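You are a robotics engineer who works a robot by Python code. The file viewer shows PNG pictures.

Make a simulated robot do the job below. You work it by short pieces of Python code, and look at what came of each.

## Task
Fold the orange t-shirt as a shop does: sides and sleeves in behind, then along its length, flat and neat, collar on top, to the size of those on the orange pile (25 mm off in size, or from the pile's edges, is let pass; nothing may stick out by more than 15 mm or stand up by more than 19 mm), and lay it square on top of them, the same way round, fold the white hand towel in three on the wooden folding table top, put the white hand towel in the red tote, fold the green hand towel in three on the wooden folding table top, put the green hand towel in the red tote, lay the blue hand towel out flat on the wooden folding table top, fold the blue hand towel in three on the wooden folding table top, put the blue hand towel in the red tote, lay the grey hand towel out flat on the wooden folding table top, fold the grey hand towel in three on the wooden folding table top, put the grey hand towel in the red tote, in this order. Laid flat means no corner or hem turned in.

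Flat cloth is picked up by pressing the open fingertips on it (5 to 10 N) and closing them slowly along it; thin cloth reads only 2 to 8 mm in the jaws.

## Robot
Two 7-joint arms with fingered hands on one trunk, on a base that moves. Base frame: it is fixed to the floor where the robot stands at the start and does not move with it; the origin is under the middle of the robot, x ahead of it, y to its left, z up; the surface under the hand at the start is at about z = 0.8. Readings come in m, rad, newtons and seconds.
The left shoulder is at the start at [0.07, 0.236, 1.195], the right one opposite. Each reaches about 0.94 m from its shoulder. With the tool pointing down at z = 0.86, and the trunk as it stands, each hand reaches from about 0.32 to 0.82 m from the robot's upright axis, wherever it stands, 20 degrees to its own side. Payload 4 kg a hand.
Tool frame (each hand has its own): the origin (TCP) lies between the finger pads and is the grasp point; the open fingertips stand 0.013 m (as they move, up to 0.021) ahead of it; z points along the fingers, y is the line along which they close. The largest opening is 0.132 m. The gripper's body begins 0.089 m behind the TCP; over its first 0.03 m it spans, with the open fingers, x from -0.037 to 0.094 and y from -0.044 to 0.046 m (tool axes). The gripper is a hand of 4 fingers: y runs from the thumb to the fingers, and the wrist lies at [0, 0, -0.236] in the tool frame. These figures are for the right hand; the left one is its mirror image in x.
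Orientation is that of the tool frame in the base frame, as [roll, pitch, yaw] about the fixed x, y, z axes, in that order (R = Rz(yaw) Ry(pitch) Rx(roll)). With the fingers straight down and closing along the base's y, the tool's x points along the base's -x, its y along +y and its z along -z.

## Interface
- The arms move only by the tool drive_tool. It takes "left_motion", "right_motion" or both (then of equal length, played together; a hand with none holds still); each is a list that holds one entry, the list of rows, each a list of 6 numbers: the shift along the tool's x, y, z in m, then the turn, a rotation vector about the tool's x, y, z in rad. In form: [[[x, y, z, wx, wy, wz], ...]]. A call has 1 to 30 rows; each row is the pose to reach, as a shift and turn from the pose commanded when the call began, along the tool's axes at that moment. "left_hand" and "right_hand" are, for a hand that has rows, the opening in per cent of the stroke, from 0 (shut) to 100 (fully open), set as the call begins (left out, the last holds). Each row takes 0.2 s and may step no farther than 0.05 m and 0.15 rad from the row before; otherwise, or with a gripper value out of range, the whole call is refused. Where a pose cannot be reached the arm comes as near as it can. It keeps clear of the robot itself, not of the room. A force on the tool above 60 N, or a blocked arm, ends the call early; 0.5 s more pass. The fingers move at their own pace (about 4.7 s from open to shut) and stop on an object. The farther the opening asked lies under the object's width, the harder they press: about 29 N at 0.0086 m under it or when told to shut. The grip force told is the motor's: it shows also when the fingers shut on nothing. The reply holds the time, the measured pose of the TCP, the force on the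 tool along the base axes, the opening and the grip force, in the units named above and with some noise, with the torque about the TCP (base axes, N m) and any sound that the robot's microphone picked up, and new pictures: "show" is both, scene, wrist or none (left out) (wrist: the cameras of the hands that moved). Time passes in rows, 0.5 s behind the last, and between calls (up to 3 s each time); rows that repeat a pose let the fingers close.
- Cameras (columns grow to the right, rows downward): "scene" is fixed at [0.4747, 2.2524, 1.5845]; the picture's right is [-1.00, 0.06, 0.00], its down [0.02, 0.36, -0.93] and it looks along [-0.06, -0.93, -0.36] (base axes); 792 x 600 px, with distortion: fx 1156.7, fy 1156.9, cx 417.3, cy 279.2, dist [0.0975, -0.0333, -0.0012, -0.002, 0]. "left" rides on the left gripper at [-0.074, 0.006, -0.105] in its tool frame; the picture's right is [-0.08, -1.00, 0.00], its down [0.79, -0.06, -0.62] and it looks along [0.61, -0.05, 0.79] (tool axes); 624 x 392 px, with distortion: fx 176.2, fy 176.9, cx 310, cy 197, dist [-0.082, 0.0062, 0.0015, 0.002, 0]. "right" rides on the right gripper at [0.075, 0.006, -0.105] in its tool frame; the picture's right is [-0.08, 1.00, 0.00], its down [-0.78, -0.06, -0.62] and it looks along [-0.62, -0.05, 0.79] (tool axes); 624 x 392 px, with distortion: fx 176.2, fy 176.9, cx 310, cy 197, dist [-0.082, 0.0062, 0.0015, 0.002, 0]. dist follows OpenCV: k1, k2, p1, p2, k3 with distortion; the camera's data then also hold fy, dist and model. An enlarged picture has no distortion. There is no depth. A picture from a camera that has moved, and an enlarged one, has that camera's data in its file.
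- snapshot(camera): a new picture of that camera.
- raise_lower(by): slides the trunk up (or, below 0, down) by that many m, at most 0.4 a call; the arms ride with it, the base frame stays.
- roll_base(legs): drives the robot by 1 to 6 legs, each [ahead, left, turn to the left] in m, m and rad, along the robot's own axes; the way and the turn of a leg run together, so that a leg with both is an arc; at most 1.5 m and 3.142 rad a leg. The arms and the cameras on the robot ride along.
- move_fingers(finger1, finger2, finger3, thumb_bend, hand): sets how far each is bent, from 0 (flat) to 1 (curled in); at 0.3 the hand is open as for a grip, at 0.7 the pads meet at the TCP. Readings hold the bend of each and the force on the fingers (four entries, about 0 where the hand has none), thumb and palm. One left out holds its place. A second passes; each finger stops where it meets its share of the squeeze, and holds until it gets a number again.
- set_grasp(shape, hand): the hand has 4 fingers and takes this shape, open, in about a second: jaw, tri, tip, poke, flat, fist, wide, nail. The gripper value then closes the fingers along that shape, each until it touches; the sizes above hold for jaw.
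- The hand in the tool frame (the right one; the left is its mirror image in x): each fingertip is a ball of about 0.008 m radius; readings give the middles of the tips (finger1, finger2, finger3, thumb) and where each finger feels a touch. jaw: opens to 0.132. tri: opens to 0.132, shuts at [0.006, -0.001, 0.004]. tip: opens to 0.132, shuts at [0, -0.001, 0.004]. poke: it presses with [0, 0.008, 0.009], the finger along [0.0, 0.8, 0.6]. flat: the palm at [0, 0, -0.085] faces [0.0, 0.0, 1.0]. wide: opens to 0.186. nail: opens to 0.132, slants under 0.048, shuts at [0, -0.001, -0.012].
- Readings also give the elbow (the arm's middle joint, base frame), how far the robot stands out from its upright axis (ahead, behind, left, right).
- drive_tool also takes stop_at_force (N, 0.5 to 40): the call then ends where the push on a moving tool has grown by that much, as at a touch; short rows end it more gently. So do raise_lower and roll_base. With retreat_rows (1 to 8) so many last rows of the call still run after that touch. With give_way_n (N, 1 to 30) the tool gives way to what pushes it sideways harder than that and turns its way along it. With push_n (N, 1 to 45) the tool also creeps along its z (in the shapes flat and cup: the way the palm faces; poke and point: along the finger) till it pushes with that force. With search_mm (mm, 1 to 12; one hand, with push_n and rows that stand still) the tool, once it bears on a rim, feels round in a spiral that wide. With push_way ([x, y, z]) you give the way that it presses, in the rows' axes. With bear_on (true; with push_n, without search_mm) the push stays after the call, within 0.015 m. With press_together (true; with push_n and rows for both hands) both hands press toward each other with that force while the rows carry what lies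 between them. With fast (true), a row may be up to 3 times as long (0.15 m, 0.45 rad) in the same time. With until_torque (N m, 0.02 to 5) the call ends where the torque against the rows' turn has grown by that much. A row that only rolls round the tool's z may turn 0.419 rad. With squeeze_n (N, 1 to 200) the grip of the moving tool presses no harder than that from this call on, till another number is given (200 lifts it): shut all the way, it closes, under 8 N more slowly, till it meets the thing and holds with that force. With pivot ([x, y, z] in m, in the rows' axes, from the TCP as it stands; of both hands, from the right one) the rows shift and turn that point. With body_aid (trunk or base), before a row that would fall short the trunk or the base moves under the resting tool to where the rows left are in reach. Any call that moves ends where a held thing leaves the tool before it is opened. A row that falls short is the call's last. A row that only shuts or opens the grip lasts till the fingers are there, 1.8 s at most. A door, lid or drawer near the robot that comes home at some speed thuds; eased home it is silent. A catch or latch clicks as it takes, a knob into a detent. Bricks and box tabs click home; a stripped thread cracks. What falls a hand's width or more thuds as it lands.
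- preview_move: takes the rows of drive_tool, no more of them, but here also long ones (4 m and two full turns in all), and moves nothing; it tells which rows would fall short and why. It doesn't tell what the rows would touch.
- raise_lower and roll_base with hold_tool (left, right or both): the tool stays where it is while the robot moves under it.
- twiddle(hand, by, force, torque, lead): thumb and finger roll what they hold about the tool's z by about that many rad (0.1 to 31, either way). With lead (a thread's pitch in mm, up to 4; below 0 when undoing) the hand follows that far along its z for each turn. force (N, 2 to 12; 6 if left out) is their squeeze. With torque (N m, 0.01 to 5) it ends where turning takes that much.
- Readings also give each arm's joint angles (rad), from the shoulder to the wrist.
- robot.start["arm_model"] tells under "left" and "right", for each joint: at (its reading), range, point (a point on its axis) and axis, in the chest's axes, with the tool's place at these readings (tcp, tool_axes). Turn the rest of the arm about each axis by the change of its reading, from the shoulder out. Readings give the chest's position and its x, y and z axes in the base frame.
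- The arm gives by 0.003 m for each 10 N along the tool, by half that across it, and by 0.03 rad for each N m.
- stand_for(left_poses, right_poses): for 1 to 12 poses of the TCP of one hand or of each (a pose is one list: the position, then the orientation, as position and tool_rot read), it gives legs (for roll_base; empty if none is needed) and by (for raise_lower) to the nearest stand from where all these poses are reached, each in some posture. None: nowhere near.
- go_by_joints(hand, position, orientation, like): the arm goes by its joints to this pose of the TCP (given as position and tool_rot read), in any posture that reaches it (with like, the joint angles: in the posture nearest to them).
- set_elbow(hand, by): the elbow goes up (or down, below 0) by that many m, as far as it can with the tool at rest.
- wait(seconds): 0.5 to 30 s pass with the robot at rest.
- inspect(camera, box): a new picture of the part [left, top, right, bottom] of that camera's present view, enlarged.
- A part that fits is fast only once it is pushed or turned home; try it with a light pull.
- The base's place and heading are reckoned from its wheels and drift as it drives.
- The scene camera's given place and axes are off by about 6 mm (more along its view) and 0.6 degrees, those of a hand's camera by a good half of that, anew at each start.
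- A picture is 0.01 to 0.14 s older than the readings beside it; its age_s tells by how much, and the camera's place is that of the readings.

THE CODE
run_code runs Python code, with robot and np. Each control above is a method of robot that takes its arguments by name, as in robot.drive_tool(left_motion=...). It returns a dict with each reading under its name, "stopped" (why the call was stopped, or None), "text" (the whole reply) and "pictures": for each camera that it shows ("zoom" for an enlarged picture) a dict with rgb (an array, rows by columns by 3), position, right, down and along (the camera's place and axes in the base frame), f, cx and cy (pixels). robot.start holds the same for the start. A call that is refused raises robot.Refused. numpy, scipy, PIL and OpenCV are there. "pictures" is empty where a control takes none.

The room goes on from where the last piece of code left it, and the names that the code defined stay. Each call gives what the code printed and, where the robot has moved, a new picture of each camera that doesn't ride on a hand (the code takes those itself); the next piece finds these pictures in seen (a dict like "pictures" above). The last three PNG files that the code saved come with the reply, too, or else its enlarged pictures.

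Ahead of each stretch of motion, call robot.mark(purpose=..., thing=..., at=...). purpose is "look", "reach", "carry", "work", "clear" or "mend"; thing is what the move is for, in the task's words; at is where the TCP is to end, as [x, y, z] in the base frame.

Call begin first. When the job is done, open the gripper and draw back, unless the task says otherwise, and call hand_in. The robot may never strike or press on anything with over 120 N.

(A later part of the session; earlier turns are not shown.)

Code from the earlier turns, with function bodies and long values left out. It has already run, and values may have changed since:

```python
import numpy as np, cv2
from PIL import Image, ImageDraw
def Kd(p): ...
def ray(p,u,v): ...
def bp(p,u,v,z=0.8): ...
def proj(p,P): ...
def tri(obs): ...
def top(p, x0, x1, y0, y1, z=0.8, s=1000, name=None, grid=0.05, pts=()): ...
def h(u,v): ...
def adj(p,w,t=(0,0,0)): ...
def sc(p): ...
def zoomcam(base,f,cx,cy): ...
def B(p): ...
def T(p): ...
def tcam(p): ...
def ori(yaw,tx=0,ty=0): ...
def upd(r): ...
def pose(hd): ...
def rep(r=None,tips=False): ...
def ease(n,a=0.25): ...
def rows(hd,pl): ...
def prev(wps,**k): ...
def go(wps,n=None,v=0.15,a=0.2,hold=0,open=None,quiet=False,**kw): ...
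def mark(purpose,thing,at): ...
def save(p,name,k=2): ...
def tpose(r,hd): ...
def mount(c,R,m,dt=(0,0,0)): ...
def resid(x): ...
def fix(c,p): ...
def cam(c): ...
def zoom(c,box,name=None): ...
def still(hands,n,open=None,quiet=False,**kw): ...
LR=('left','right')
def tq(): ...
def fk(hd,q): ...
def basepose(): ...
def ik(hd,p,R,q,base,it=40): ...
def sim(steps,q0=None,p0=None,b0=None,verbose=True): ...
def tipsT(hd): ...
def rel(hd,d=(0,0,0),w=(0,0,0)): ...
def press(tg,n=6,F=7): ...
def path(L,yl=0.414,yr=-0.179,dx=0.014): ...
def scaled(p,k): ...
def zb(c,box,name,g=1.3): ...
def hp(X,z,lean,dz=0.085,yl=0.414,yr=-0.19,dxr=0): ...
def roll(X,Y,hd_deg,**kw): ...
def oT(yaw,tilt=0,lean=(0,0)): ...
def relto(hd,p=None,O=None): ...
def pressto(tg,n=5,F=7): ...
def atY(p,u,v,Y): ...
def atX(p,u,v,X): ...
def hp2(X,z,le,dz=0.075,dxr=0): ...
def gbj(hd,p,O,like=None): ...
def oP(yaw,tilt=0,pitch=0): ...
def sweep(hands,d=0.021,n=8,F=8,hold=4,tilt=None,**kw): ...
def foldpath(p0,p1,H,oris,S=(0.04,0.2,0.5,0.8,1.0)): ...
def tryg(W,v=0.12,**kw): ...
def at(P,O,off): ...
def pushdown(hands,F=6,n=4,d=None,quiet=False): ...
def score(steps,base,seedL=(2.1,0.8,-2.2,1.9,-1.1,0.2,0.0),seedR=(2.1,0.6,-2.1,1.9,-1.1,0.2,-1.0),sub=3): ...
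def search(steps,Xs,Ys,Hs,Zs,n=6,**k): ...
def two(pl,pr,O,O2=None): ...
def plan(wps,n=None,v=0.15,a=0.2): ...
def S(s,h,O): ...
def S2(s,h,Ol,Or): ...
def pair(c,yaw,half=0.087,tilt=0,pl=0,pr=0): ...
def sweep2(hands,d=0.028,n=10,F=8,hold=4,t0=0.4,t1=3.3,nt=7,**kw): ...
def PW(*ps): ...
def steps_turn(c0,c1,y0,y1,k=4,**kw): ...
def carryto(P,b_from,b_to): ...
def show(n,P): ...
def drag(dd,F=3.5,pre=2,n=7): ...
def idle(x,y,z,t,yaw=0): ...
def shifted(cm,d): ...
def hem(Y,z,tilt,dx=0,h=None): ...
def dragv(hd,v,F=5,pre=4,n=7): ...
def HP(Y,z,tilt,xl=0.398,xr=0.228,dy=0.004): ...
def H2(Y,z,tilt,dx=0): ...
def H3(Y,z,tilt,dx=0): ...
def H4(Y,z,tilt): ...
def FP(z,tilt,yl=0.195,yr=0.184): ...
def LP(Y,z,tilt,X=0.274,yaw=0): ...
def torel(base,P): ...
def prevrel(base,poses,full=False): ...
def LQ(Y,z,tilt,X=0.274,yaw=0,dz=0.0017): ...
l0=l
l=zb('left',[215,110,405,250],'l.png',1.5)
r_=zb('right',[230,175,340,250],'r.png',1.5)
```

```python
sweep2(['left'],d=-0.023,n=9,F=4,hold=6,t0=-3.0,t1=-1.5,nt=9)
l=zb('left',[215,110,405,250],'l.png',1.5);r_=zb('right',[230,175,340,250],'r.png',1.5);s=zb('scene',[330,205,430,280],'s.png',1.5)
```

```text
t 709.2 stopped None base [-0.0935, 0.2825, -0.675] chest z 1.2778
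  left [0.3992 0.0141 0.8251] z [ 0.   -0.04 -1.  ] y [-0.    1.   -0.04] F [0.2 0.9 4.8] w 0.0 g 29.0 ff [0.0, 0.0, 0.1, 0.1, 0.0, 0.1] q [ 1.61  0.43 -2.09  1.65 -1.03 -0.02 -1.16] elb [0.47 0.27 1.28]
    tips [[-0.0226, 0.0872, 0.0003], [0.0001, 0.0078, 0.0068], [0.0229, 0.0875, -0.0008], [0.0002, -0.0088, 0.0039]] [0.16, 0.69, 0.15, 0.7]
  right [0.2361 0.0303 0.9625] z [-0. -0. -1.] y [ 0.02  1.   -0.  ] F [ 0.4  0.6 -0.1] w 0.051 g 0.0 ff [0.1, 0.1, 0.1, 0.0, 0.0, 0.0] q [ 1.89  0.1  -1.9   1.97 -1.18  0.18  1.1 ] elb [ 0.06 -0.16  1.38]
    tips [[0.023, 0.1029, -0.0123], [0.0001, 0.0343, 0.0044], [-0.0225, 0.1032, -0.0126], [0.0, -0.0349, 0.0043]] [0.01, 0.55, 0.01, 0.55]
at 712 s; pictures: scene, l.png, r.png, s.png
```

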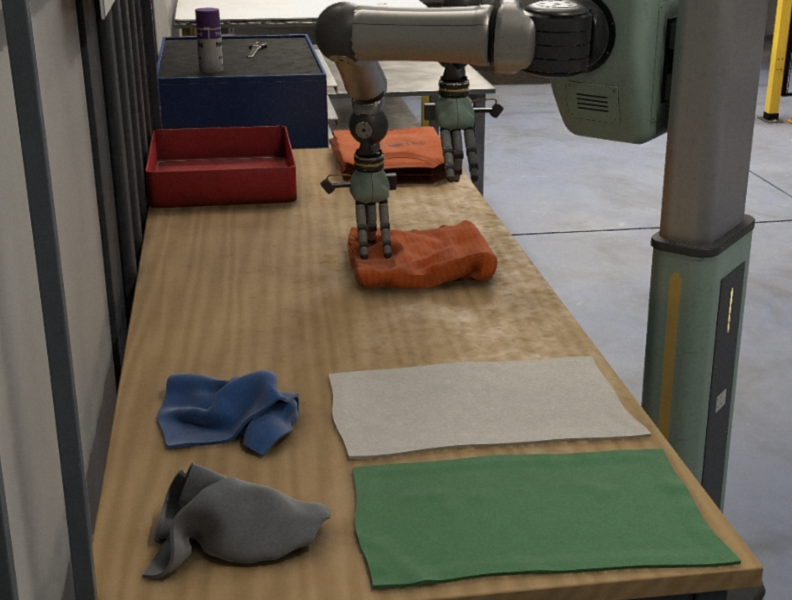

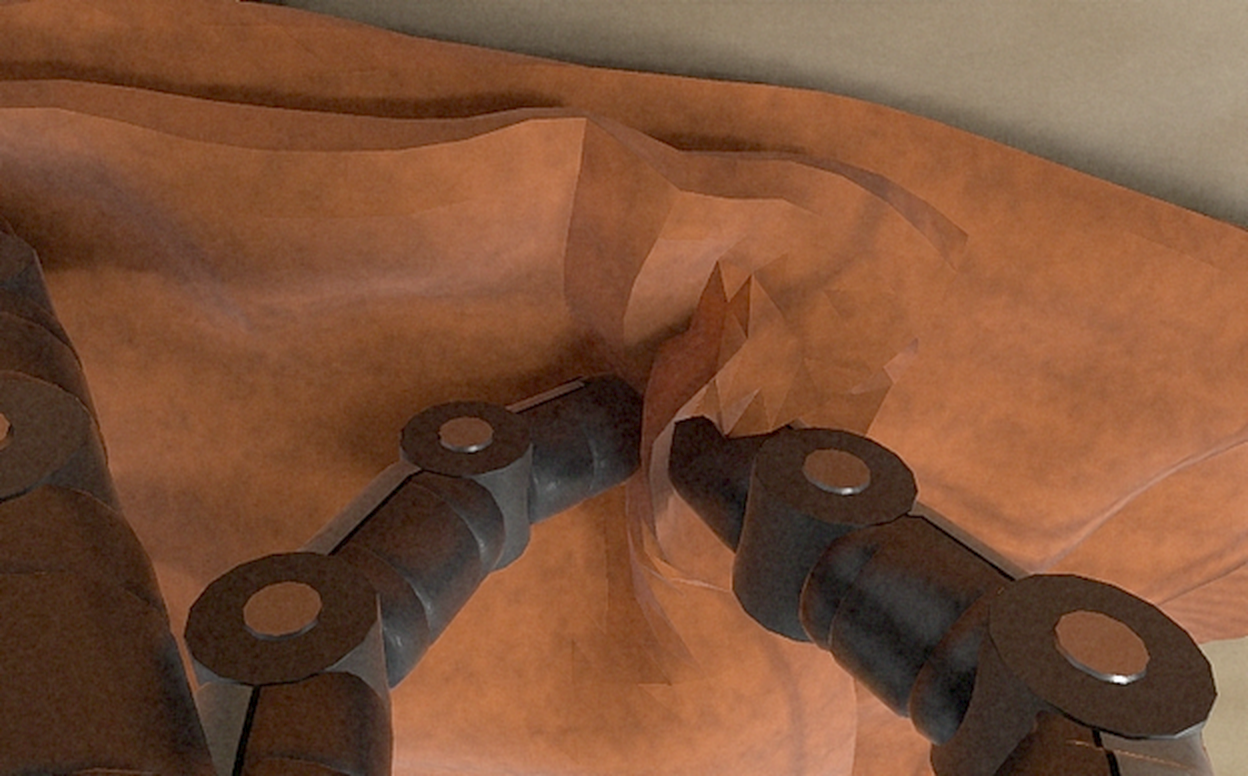

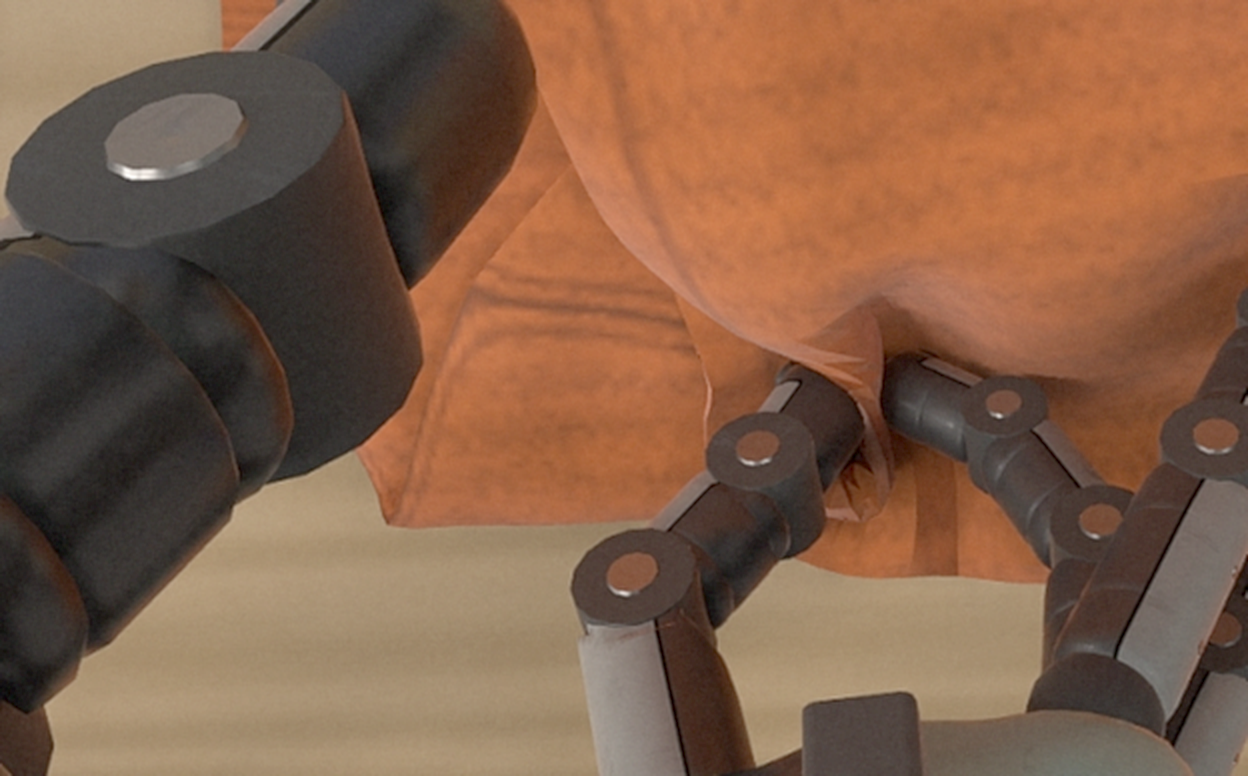

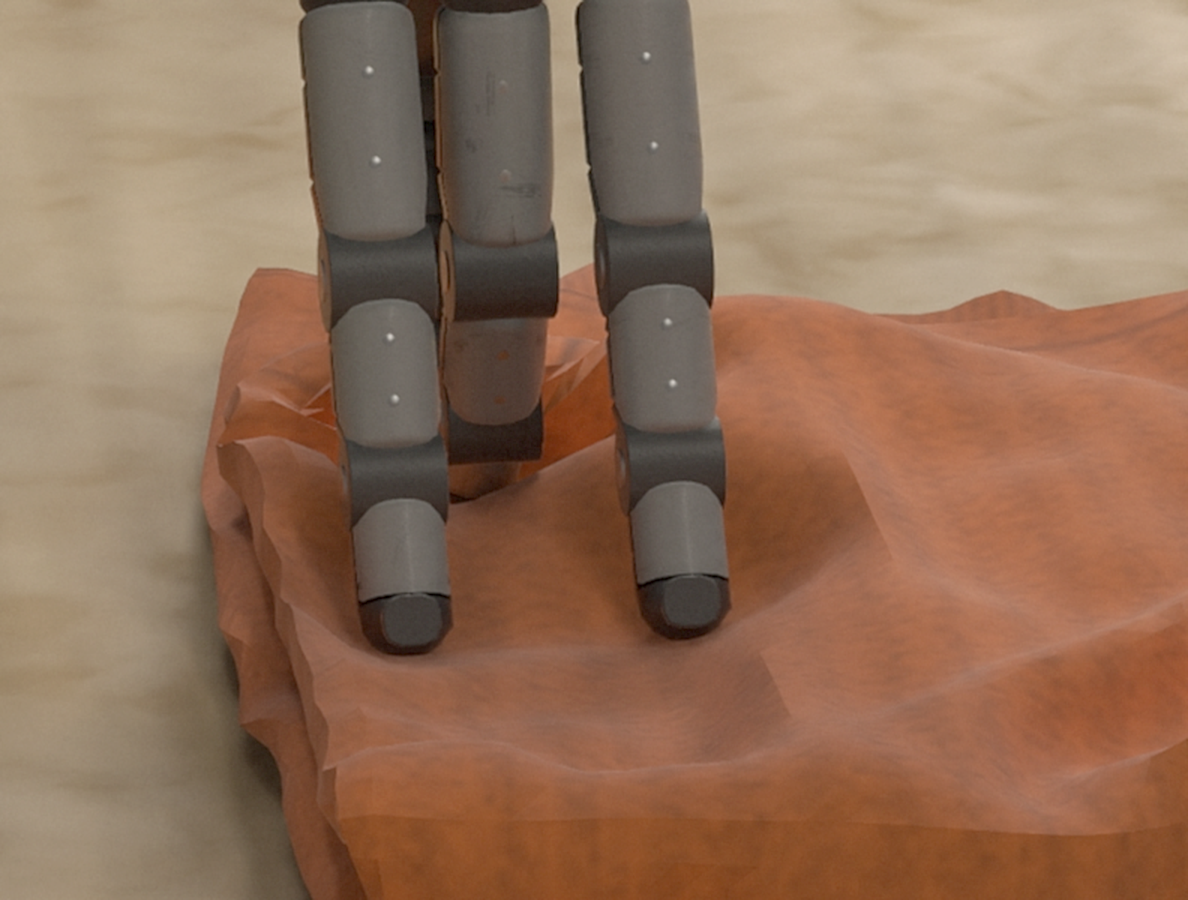

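```python
mark('work','orange t-shirt, length fold',(0.40,-0.033,0.84))
tryg({'left':[((0.400,0.012,0.85),oP(0,-4)),((0.402,0.0,0.878),oP(0,-10)),((0.403,-0.024,0.872),oP(0,-14)),((0.403,-0.032,0.848),oP(0,-16))]},v=0.06,hold=1)
l=zb('left',[60,0,470,290],'l.png',1.5);r_=zb('right',[160,45,490,255],'r.png',1.5);s=zb('scene',[325,170,535,320],'s.png',1.5)
```

```text
t 716.3 stopped None base [-0.0935, 0.2825, -0.675] chest z 1.2776
  left [ 0.4031 -0.0314  0.8471] z [ 0.    0.27 -0.96] y [0.   0.96 0.27] F [0.2 0.9 1. ] w 0.0 g 28.7 ff [0.0, 0.0, 0.1, 0.0, 0.0, 0.0] q [ 1.6  -0.   -2.18  1.04 -1.33  0.39 -1.34] elb [0.38 0.15 1.27]
  right [0.2358 0.0297 0.9624] z [-0. -0. -1.] y [ 0.02  1.   -0.  ] F [0.4 0.3 0. ] w 0.051 g 0.1 ff [0.1, 0.1, 0.0, 0.0, 0.1, 0.1] q [ 1.89  0.1  -1.9   1.97 -1.18  0.18  1.1 ] elb [ 0.06 -0.16  1.38]
at 717 s; pictures: scene, l.png, r.png, s.png
```

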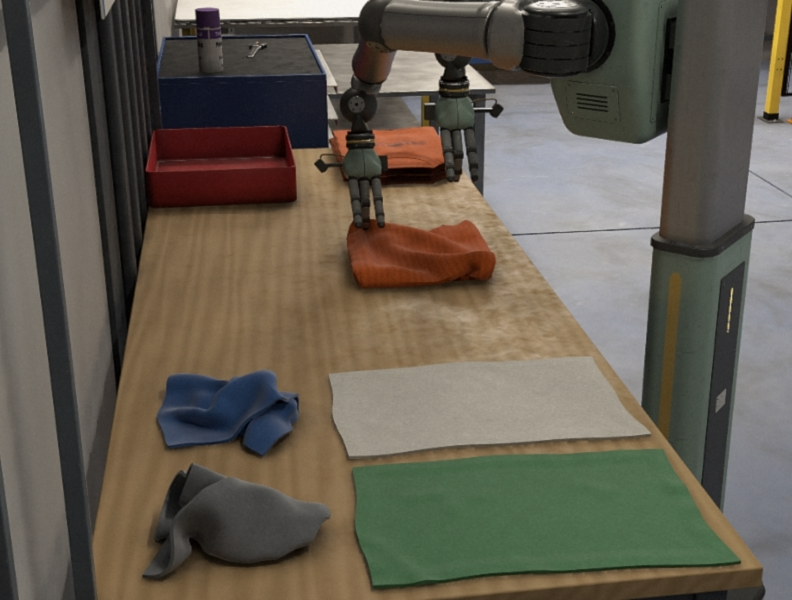

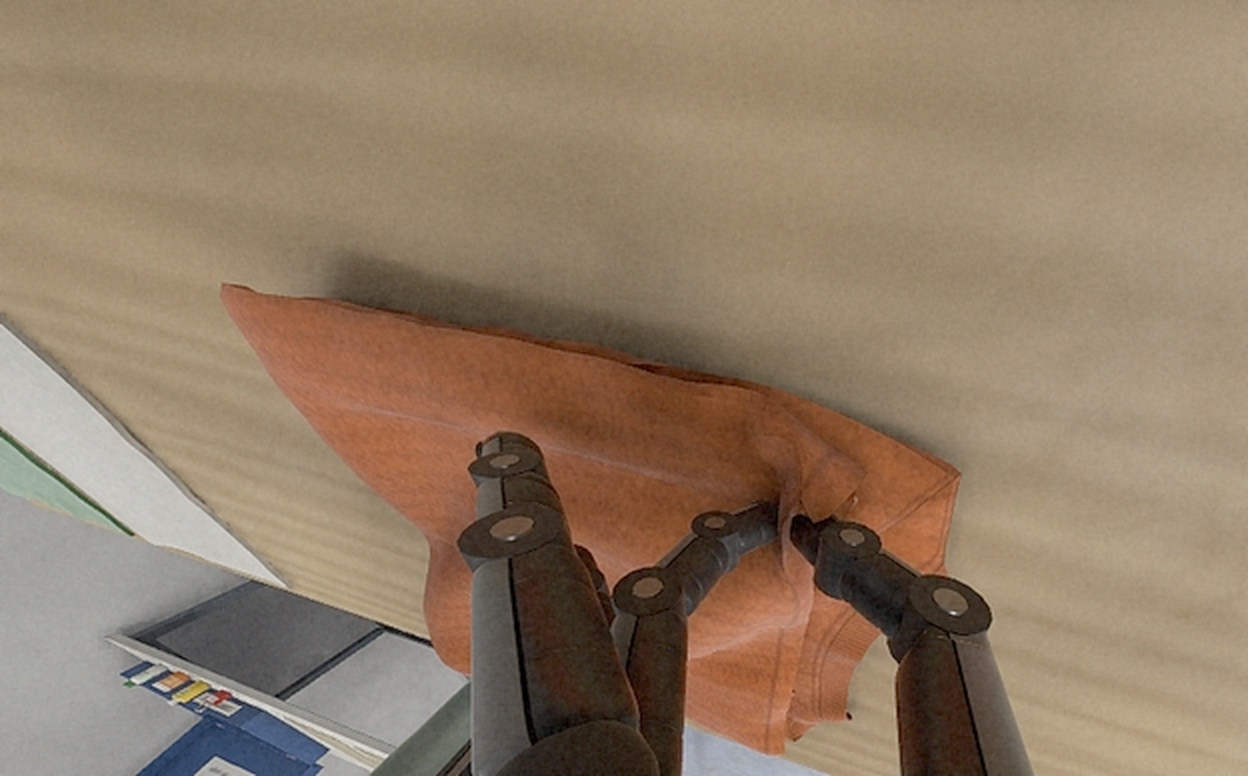

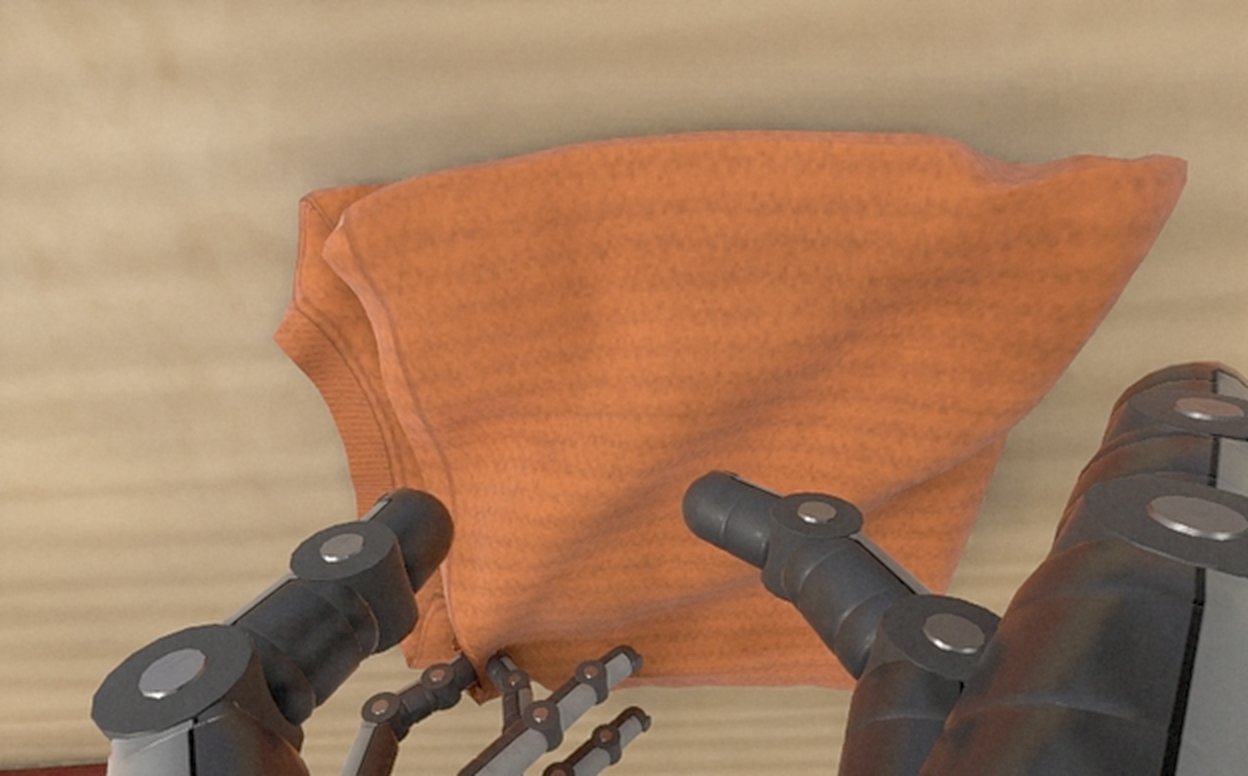

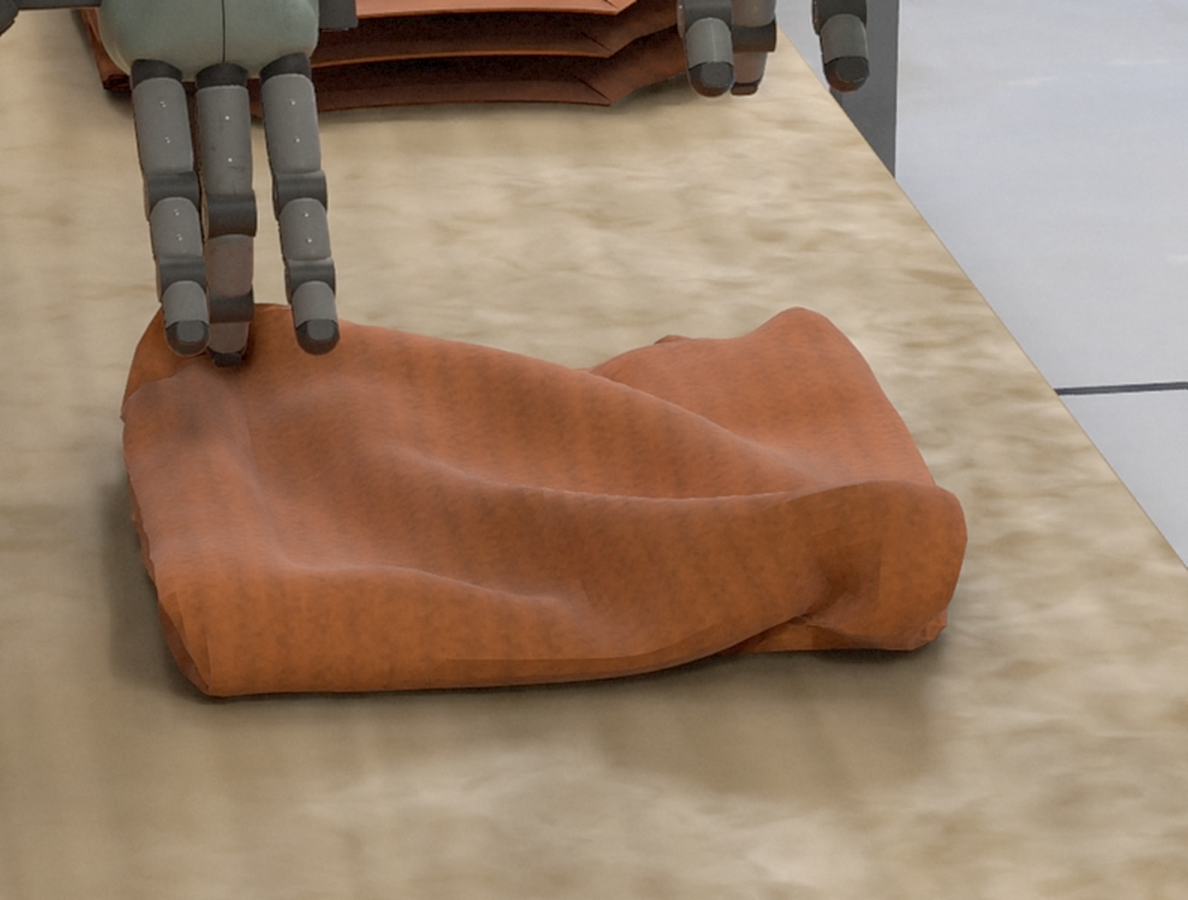

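```python
print(tri([(l,221,287),(s,160,580)]),tri([(l,221,287),(s,158,600)]))
for (a,b_) in [(260,345),(310,420),(370,490),(425,535)]: print([bp(l,a,b_,z)[:2].round(3).tolist() for z in (0.815,0.83)])
for (a,b_) in [(1186,162),(1140,255),(1060,385),(1005,440),(945,590)]: print('r',[bp(r_,a,b_,z)[:2].round(3).tolist() for z in (0.815,0.83)])
print('bottom line',[bp(s,a,b_,0.803)[:2].round(3).tolist() for a,b_ in [(212,695),(400,692),(640,672),(770,652),(915,650)]])
print('tips',bp(r_,274,338,0.805),bp(l,958,473,0.818))
```

```text
(array([0.46054616, 0.20976174, 0.84200042]), [np.float64(0.006107210284940066), np.float64(0.006107210284939889)]) (array([0.46098218, 0.21782069, 0.83837193]), [np.float64(0.007284356709456877), np.float64(0.007284356709456659)])
[[0.422, 0.281], [0.429, 0.244]]
[[0.38, 0.285], [0.391, 0.249]]
[[0.333, 0.276], [0.349, 0.24]]
[[0.3, 0.249], [0.32, 0.216]]
r [[0.197, 0.259], [0.195, 0.246]]
r [[0.227, 0.259], [0.223, 0.245]]
r [[0.277, 0.25], [0.271, 0.238]]
r [[0.303, 0.236], [0.295, 0.224]]
r [[0.397, 0.237], [0.383, 0.225]]
bottom line [[0.451, 0.219], [0.39, 0.225], [0.309, 0.219], [0.263, 0.207], [0.215, 0.212]]
tips [ 0.22633152 -0.10182261  0.805     ] [ 0.42452631 -0.08731667  0.818     ]
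at 717 s; pictures: none, as the robot has not moved
```

```python
mark('clear','orange t-shirt, hem',(0.40,-0.10,0.85))
seq=[((0.403,-0.032,0.842),-15),((0.403,-0.032,0.839),-14),((0.403,-0.033,0.838),-13),((0.403,-0.036,0.837),-11),((0.403,-0.046,0.837),-9),((0.403,-0.060,0.836),-6),((0.403,-0.075,0.836),-4),((0.403,-0.090,0.836),-2),((0.403,-0.102,0.838),-1),((0.403,-0.108,0.848),0)]
A=dict(left_motion=[[relto('left',p,oP(0,t)) for p,t in seq]]);print(robot.preview_move(**A)['text'][:100])
upd(robot.drive_tool(**A,left_hand=25))
mark('reach','orange t-shirt, folded',(0.318,0.15,0.95))
pr=pose('right')
tryg({'left':[((0.402,-0.10,0.89),oP(0,0)),((0.40,0.01,0.945),oP(0,1)),((0.398,0.154,0.955),oP(0,2))],'right':[((0.236,0.035,0.962),oP(0,0)),((0.236,0.08,0.96),oP(0,1)),((0.238,0.146,0.952),oP(0,2))]},v=0.18,open=43)
l=zb('left',[170,50,500,260],'l.png',1.5);r_=zb('right',[130,45,460,255],'r.png',1.5);s=zb('scene',[325,170,535,320],'s.png',1.5)
```

```text
every row is in reach
left fingertips at the last pose, as now bent (base frame): [[0.426, 0.019, 0.
t 721.7 stopped None base [-0.0935, 0.2825, -0.677] chest z 1.2769
  left [0.3987 0.154  0.9551] z [ 0.   -0.03 -1.  ] y [-0.    1.   -0.03] F [0.4 0.7 0.4] w 0.0561 g 0.1 ff [0.0, 0.0, 0.0, 0.1, 0.1, 0.0] q [ 1.91  0.87 -2.02  2.21 -1.26  0.04 -1.06] elb [0.49 0.42 1.35]
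  right [0.2383 0.1457 0.9517] z [ 0.   -0.03 -1.  ] y [ 0.    1.   -0.03] F [0.3 0.2 0.2] w 0.0561 g 0.0 ff [0.0, 0.0, 0.1, 0.0, 0.1, 0.0] q [ 1.87 -0.2  -1.83  1.93 -1.21  0.15  1.35] elb [ 0.12 -0.08  1.37]
at 722 s; pictures: scene, l.png, r.png, s.png
```

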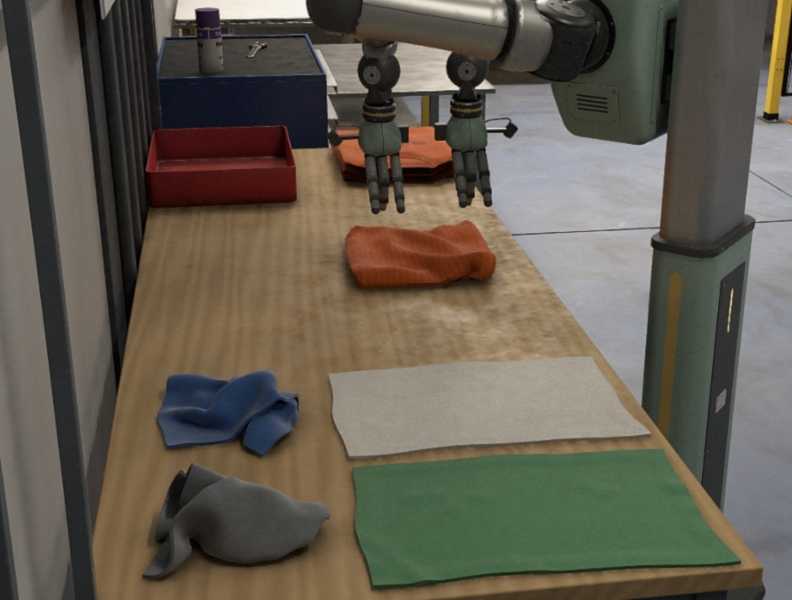

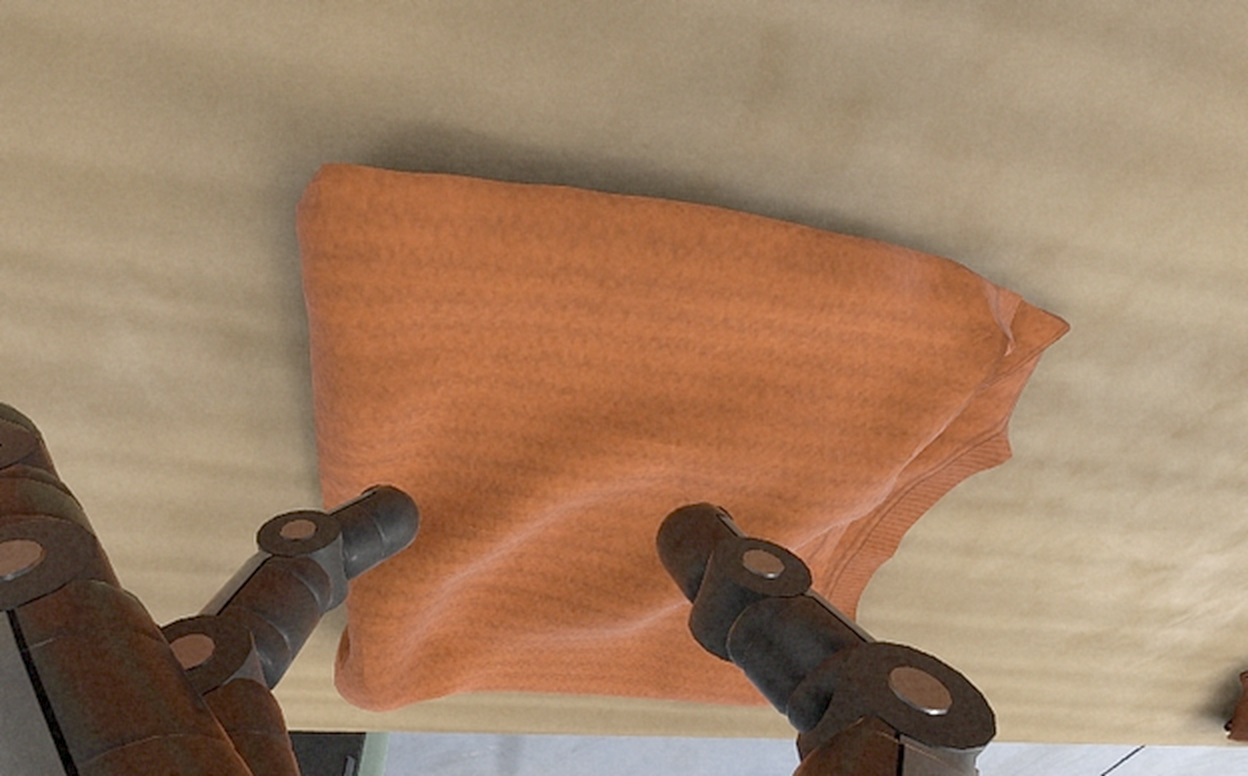

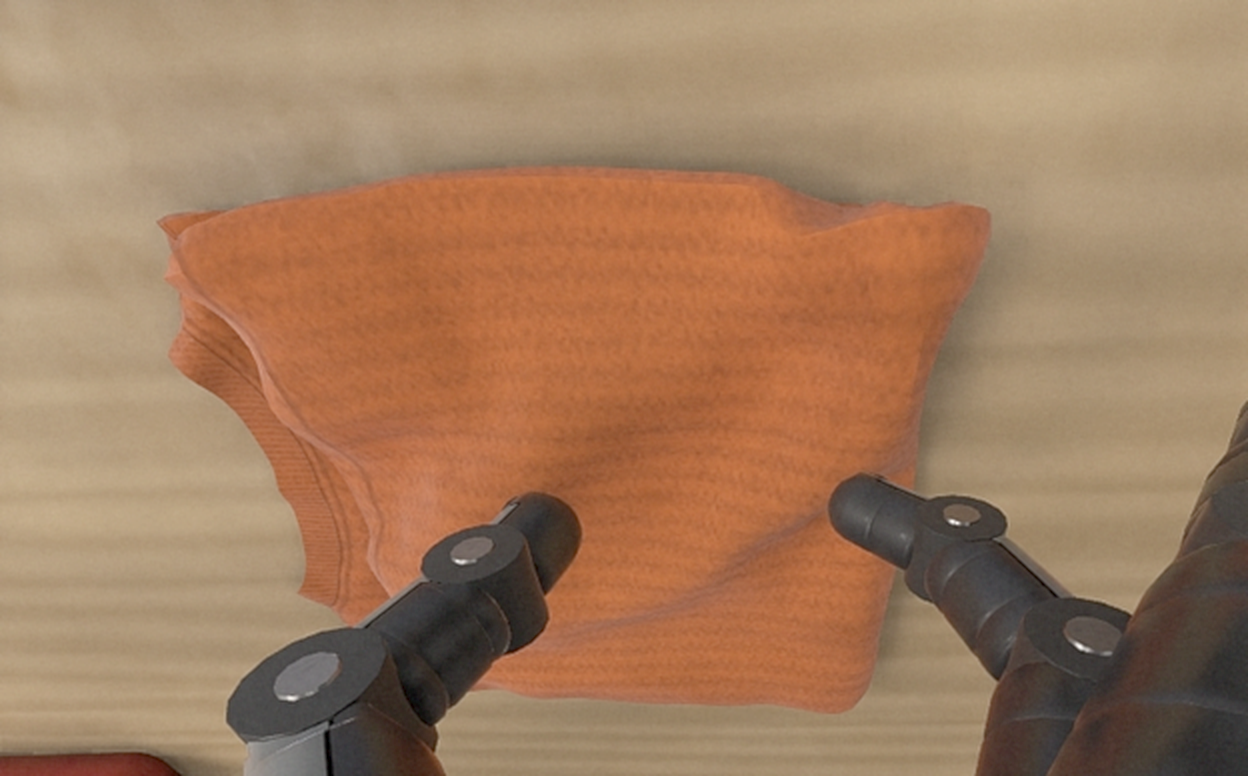

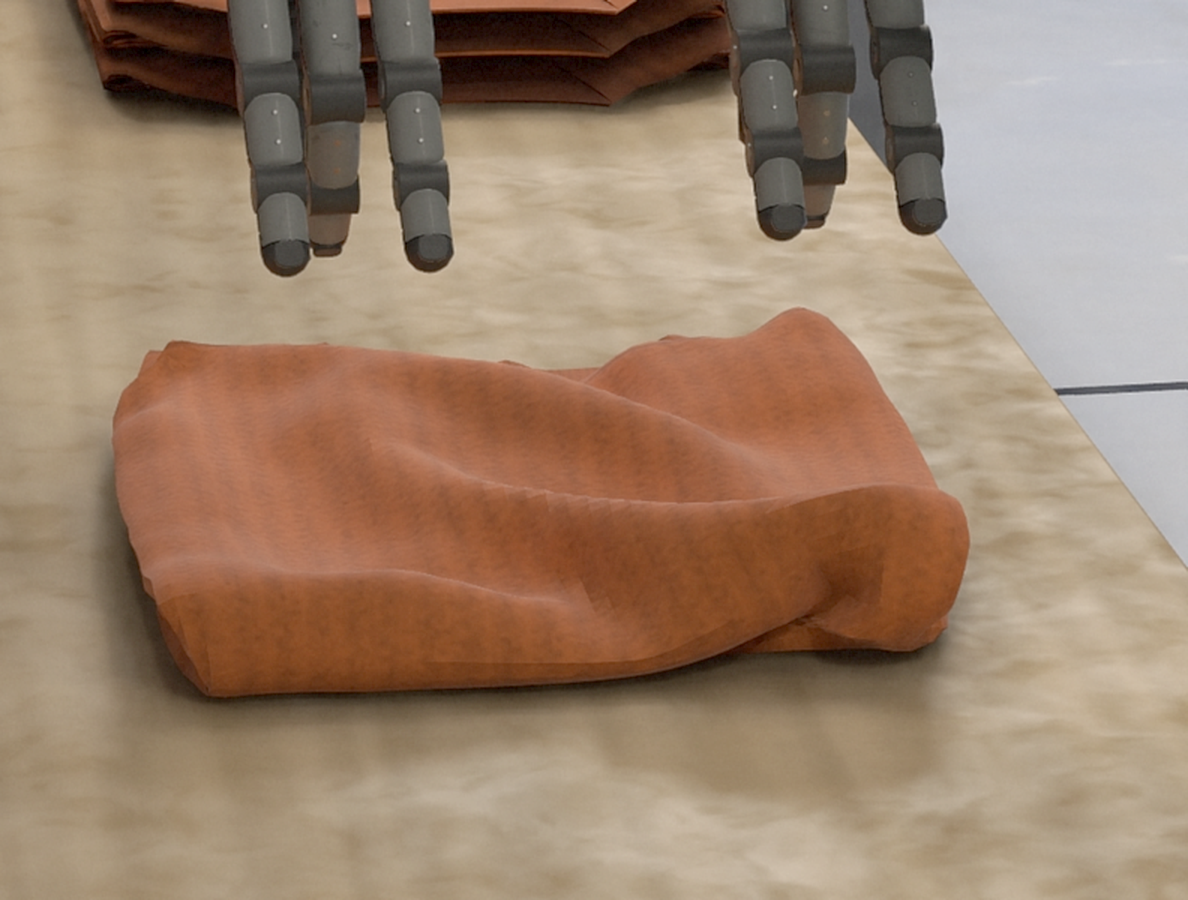

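```python
top(l,0.12,0.50,-0.20,0.32,0.825,2000,'a.png');top(r_,0.12,0.50,-0.20,0.32,0.825,2000,'b.png')
print(tri([(l,325,165),(r_,845,712)]),tri([(l,365,708),(r_,990,210)]),tri([(r_,990,210),(s,968,520)]))
s=zb('scene',[420,235,510,300],'s.png',1.6)
```

```text
(array([0.45884652, 0.21877884, 0.8364009 ]), [np.float64(0.0035779975885833516), np.float64(0.0035779975885834097)]) (array([0.19374831, 0.2315621 , 0.85259467]), [np.float64(0.0021692456544549665), np.float64(0.0021692456544550333)]) (array([0.19796158, 0.23190757, 0.85492223]), [np.float64(0.0046462804184812835), np.float64(0.004646280418481143)])
at 722 s; pictures: a.png, b.png, s.png
```

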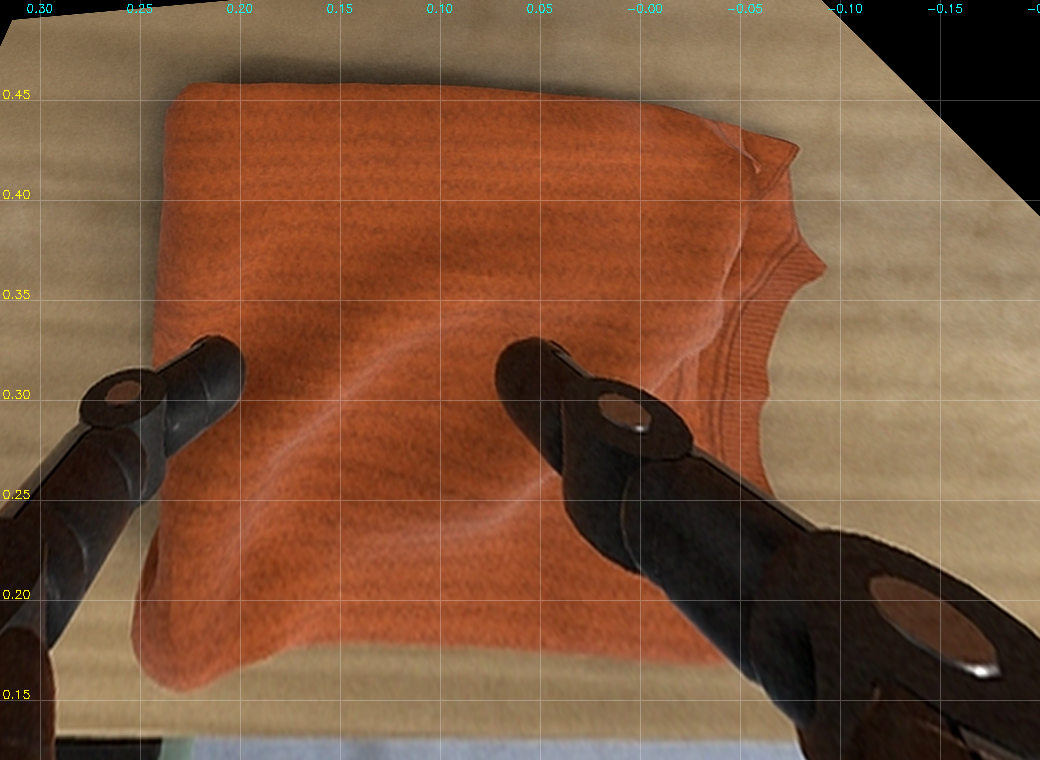

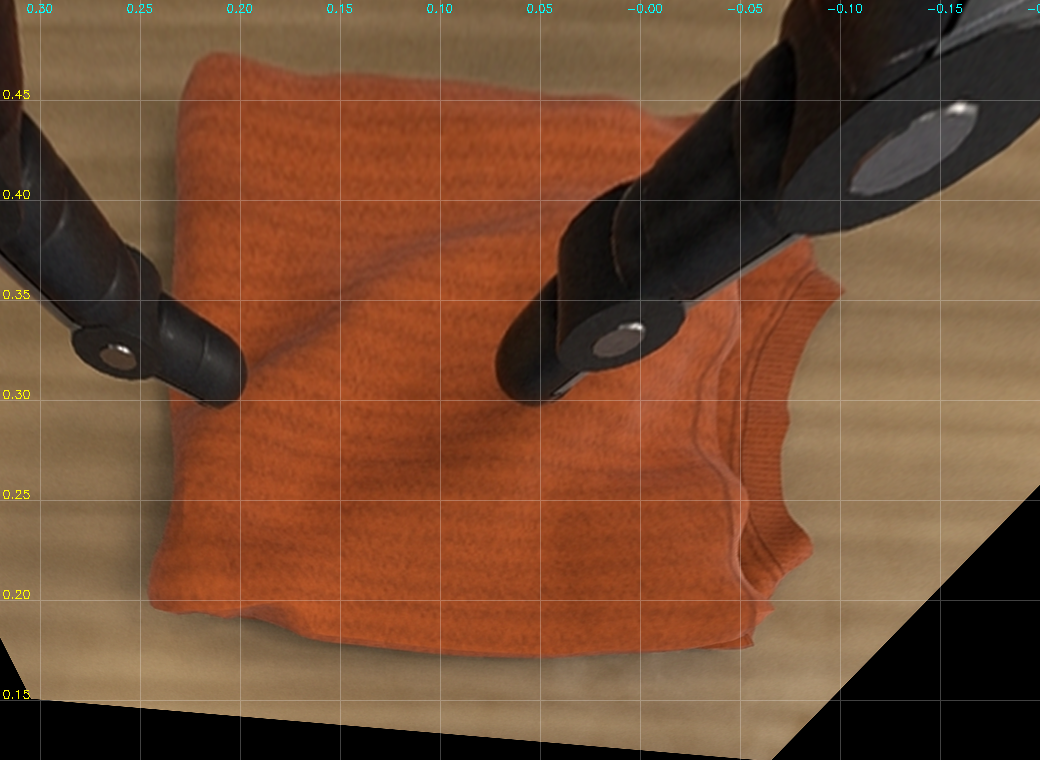

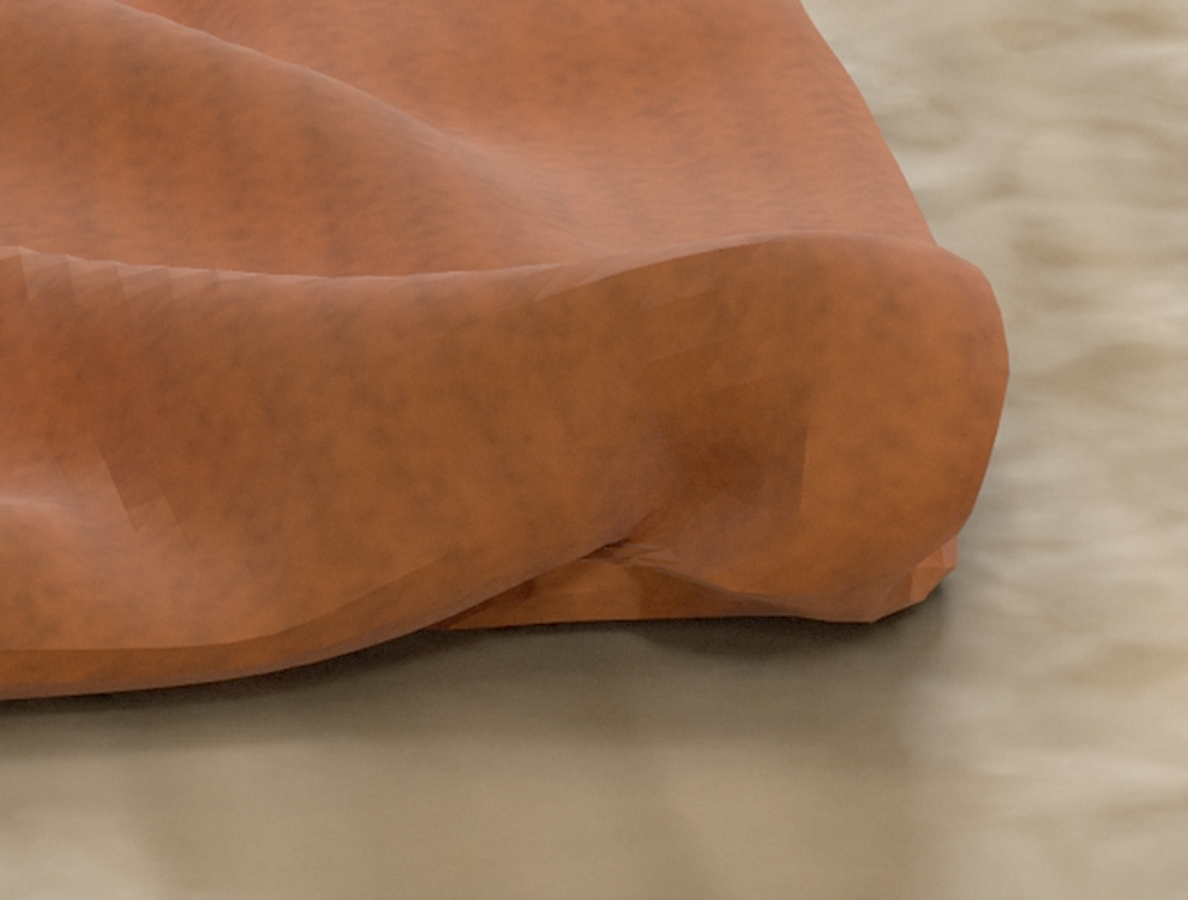

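```python
def FQ(z,tilt): return {'left':(np.array([0.403,0.2145,z+0.003]),oP(-4,tilt)),'right':(np.array([0.243,0.2165,z]),oP(-4,tilt))}
prevrel(basepose(),[FQ(0.90,5),FQ(0.86,5),FQ(0.815,5.5)])
prevrel(basepose()+[0,0,0,-0.04],[FQ(0.90,5),FQ(0.86,5),FQ(0.815,5.5)])
prevrel(basepose()+[0,0.04,0,0],[FQ(0.90,5),FQ(0.86,5),FQ(0.815,5.5)])
```

```text
[-0.07, 0.29, -44.04, 1.28] every row is in reach
[-0.07, 0.29, -44.04, 1.24] right hand would fall short: row 3 (row 3: joint 2, 5 at its end (1 is at the shoulder); short by 0.045 m and 0.017 rad; the last pose is in reach with the trunk moved by -0.15 m; with body_aid the robot looks for a place from whi
[-0.07, 0.33, -44.04, 1.28] every row is in reach
at 722 s; pictures: scene
```

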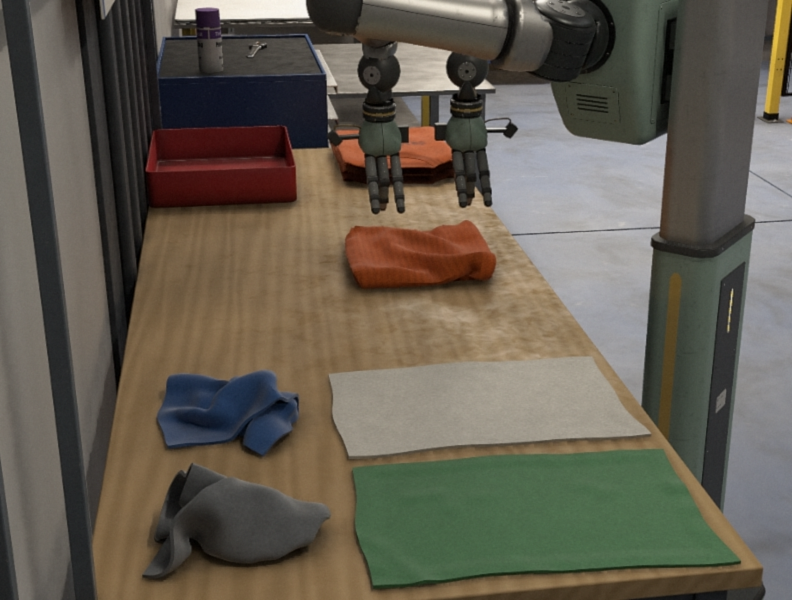

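```python
b=basepose();roll(b[0],b[1]+0.05,b[2])
tryg(PW(FQ(0.91,5),FQ(0.872,5.5)),v=0.12,hold=1,open={'left':43,'right':42},quiet=True);print(tipsT('left')[[1,3]].round(3),tipsT('right')[[1,3]].round(3))
L0=cam('left');R0=cam('right')
top(L0,0.34,0.48,0.15,0.29,0.822,4000,'a.png',0.01);top(R0,0.16,0.30,0.15,0.29,0.83,4000,'b.png',0.01)
Image.fromarray(np.hstack([np.array(Image.open('a.png')),np.array(Image.open('b.png'))])).save('a.png')
```

```text
t 723.2 stopped None base [-0.0984, 0.3342, -0.682] chest z 1.2769
  left [0.3987 0.2059 0.9553] z [ 0.   -0.03 -1.  ] y [ 0.    1.   -0.03] F [0.5 0.3 1.4] w 0.0563 g 0.0 ff [0.0, 0.0, 0.0, 0.0, 0.0, 0.1] q [ 1.91  0.87 -2.02  2.21 -1.26  0.04 -1.06] elb [0.49 0.47 1.35]
  right [0.238  0.1987 0.9523] z [ 0.   -0.04 -1.  ] y [ 0.    1.   -0.04] F [0.3 0.6 0.4] w 0.0561 g 0.0 ff [0.0, 0.1, 0.0, 0.1, 0.1, 0.0] q [ 1.87 -0.2  -1.83  1.93 -1.21  0.15  1.36] elb [ 0.12 -0.03  1.37]
base now [ -0.067   0.342 -44.326   1.277]
[[0.405 0.249 0.866]
 [0.399 0.175 0.875]] [[0.245 0.25  0.864]
 [0.24  0.177 0.871]]
at 725 s; pictures: scene, b.png, a.png
```

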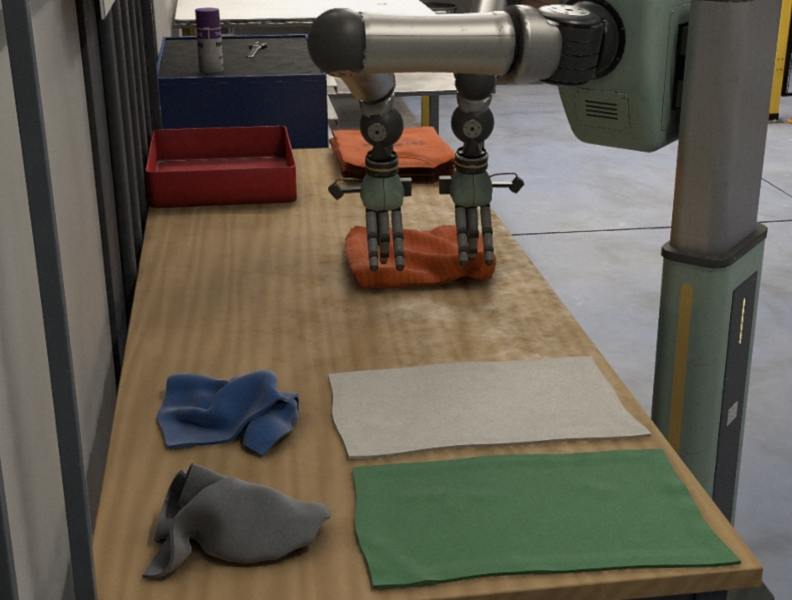

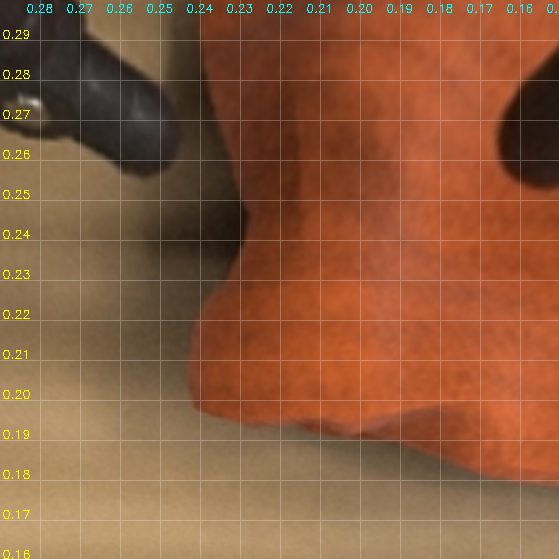

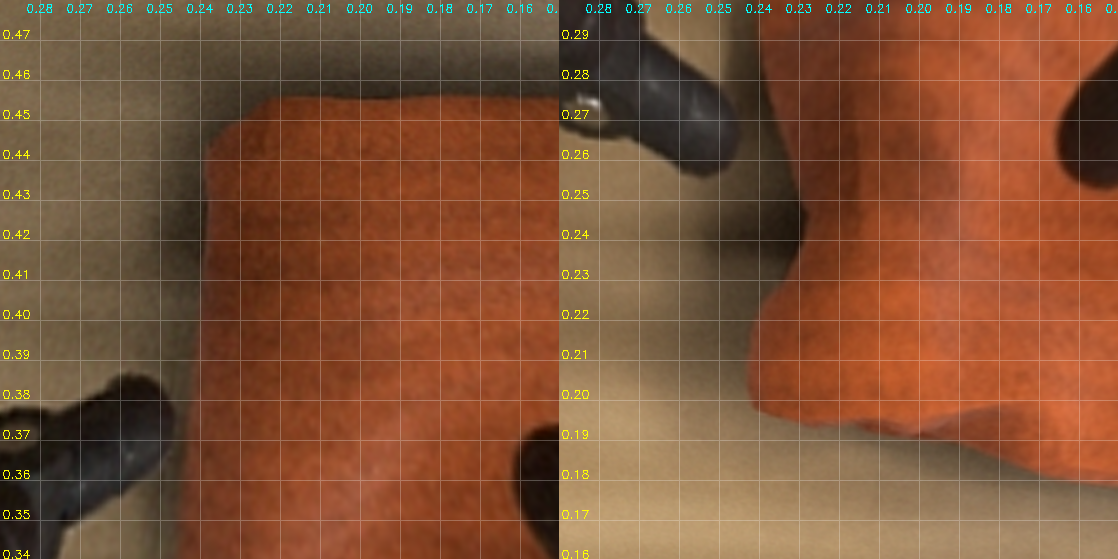

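```python
tg={'left':(np.array([0.403,0.2195,0.826]),oP(-4,5.4)),'right':(np.array([0.243,0.2215,0.823]),oP(-4,5.8))}
go({h:[tg[h]] for h in LR},v=0.07,quiet=True)
pressto({h:(None,tg[h][1]) for h in LR},7,7)
l=zb('left',[215,110,405,250],'l.png',1.5);r_=zb('right',[215,105,405,245],'r.png',1.5);s=zb('scene',[325,170,535,320],'s.png',1.5)
```

```text
t 727.9 stopped None base [-0.0984, 0.3339, -0.682] chest z 1.2755
  left [0.4034 0.2185 0.819 ] z [-0.01 -0.1  -1.  ] y [ 0.07  0.99 -0.1 ] F [0.1 0.7 6.3] w 0.0561 g 0.1 ff [0.1, 3.9, 0.1, 0.1, 0.0, 0.0] q [ 1.62  0.9  -2.15  2.08 -0.98 -0.25 -1.35] elb [0.5  0.48 1.27]
  right [0.2432 0.2219 0.8156] z [-0.01 -0.1  -0.99] y [ 0.07  0.99 -0.1 ] F [0.2 0.6 7.7] w 0.0554 g 0.0 ff [0.1, 3.8, 0.0, 0.1, 0.0, 0.0] q [ 1.56 -0.4  -2.05  1.66 -1.2  -0.08  1.36] elb [0.15 0.02 1.26]
   left tool torque [-0.03 -0.04 -0.04] tool F [-0.   0.1 -6.3]
   right tool torque [0.13 0.03 0.01] tool F [-0.1 -0.2 -7.7]
at 729 s; pictures: scene, l.png, r.png, s.png
```

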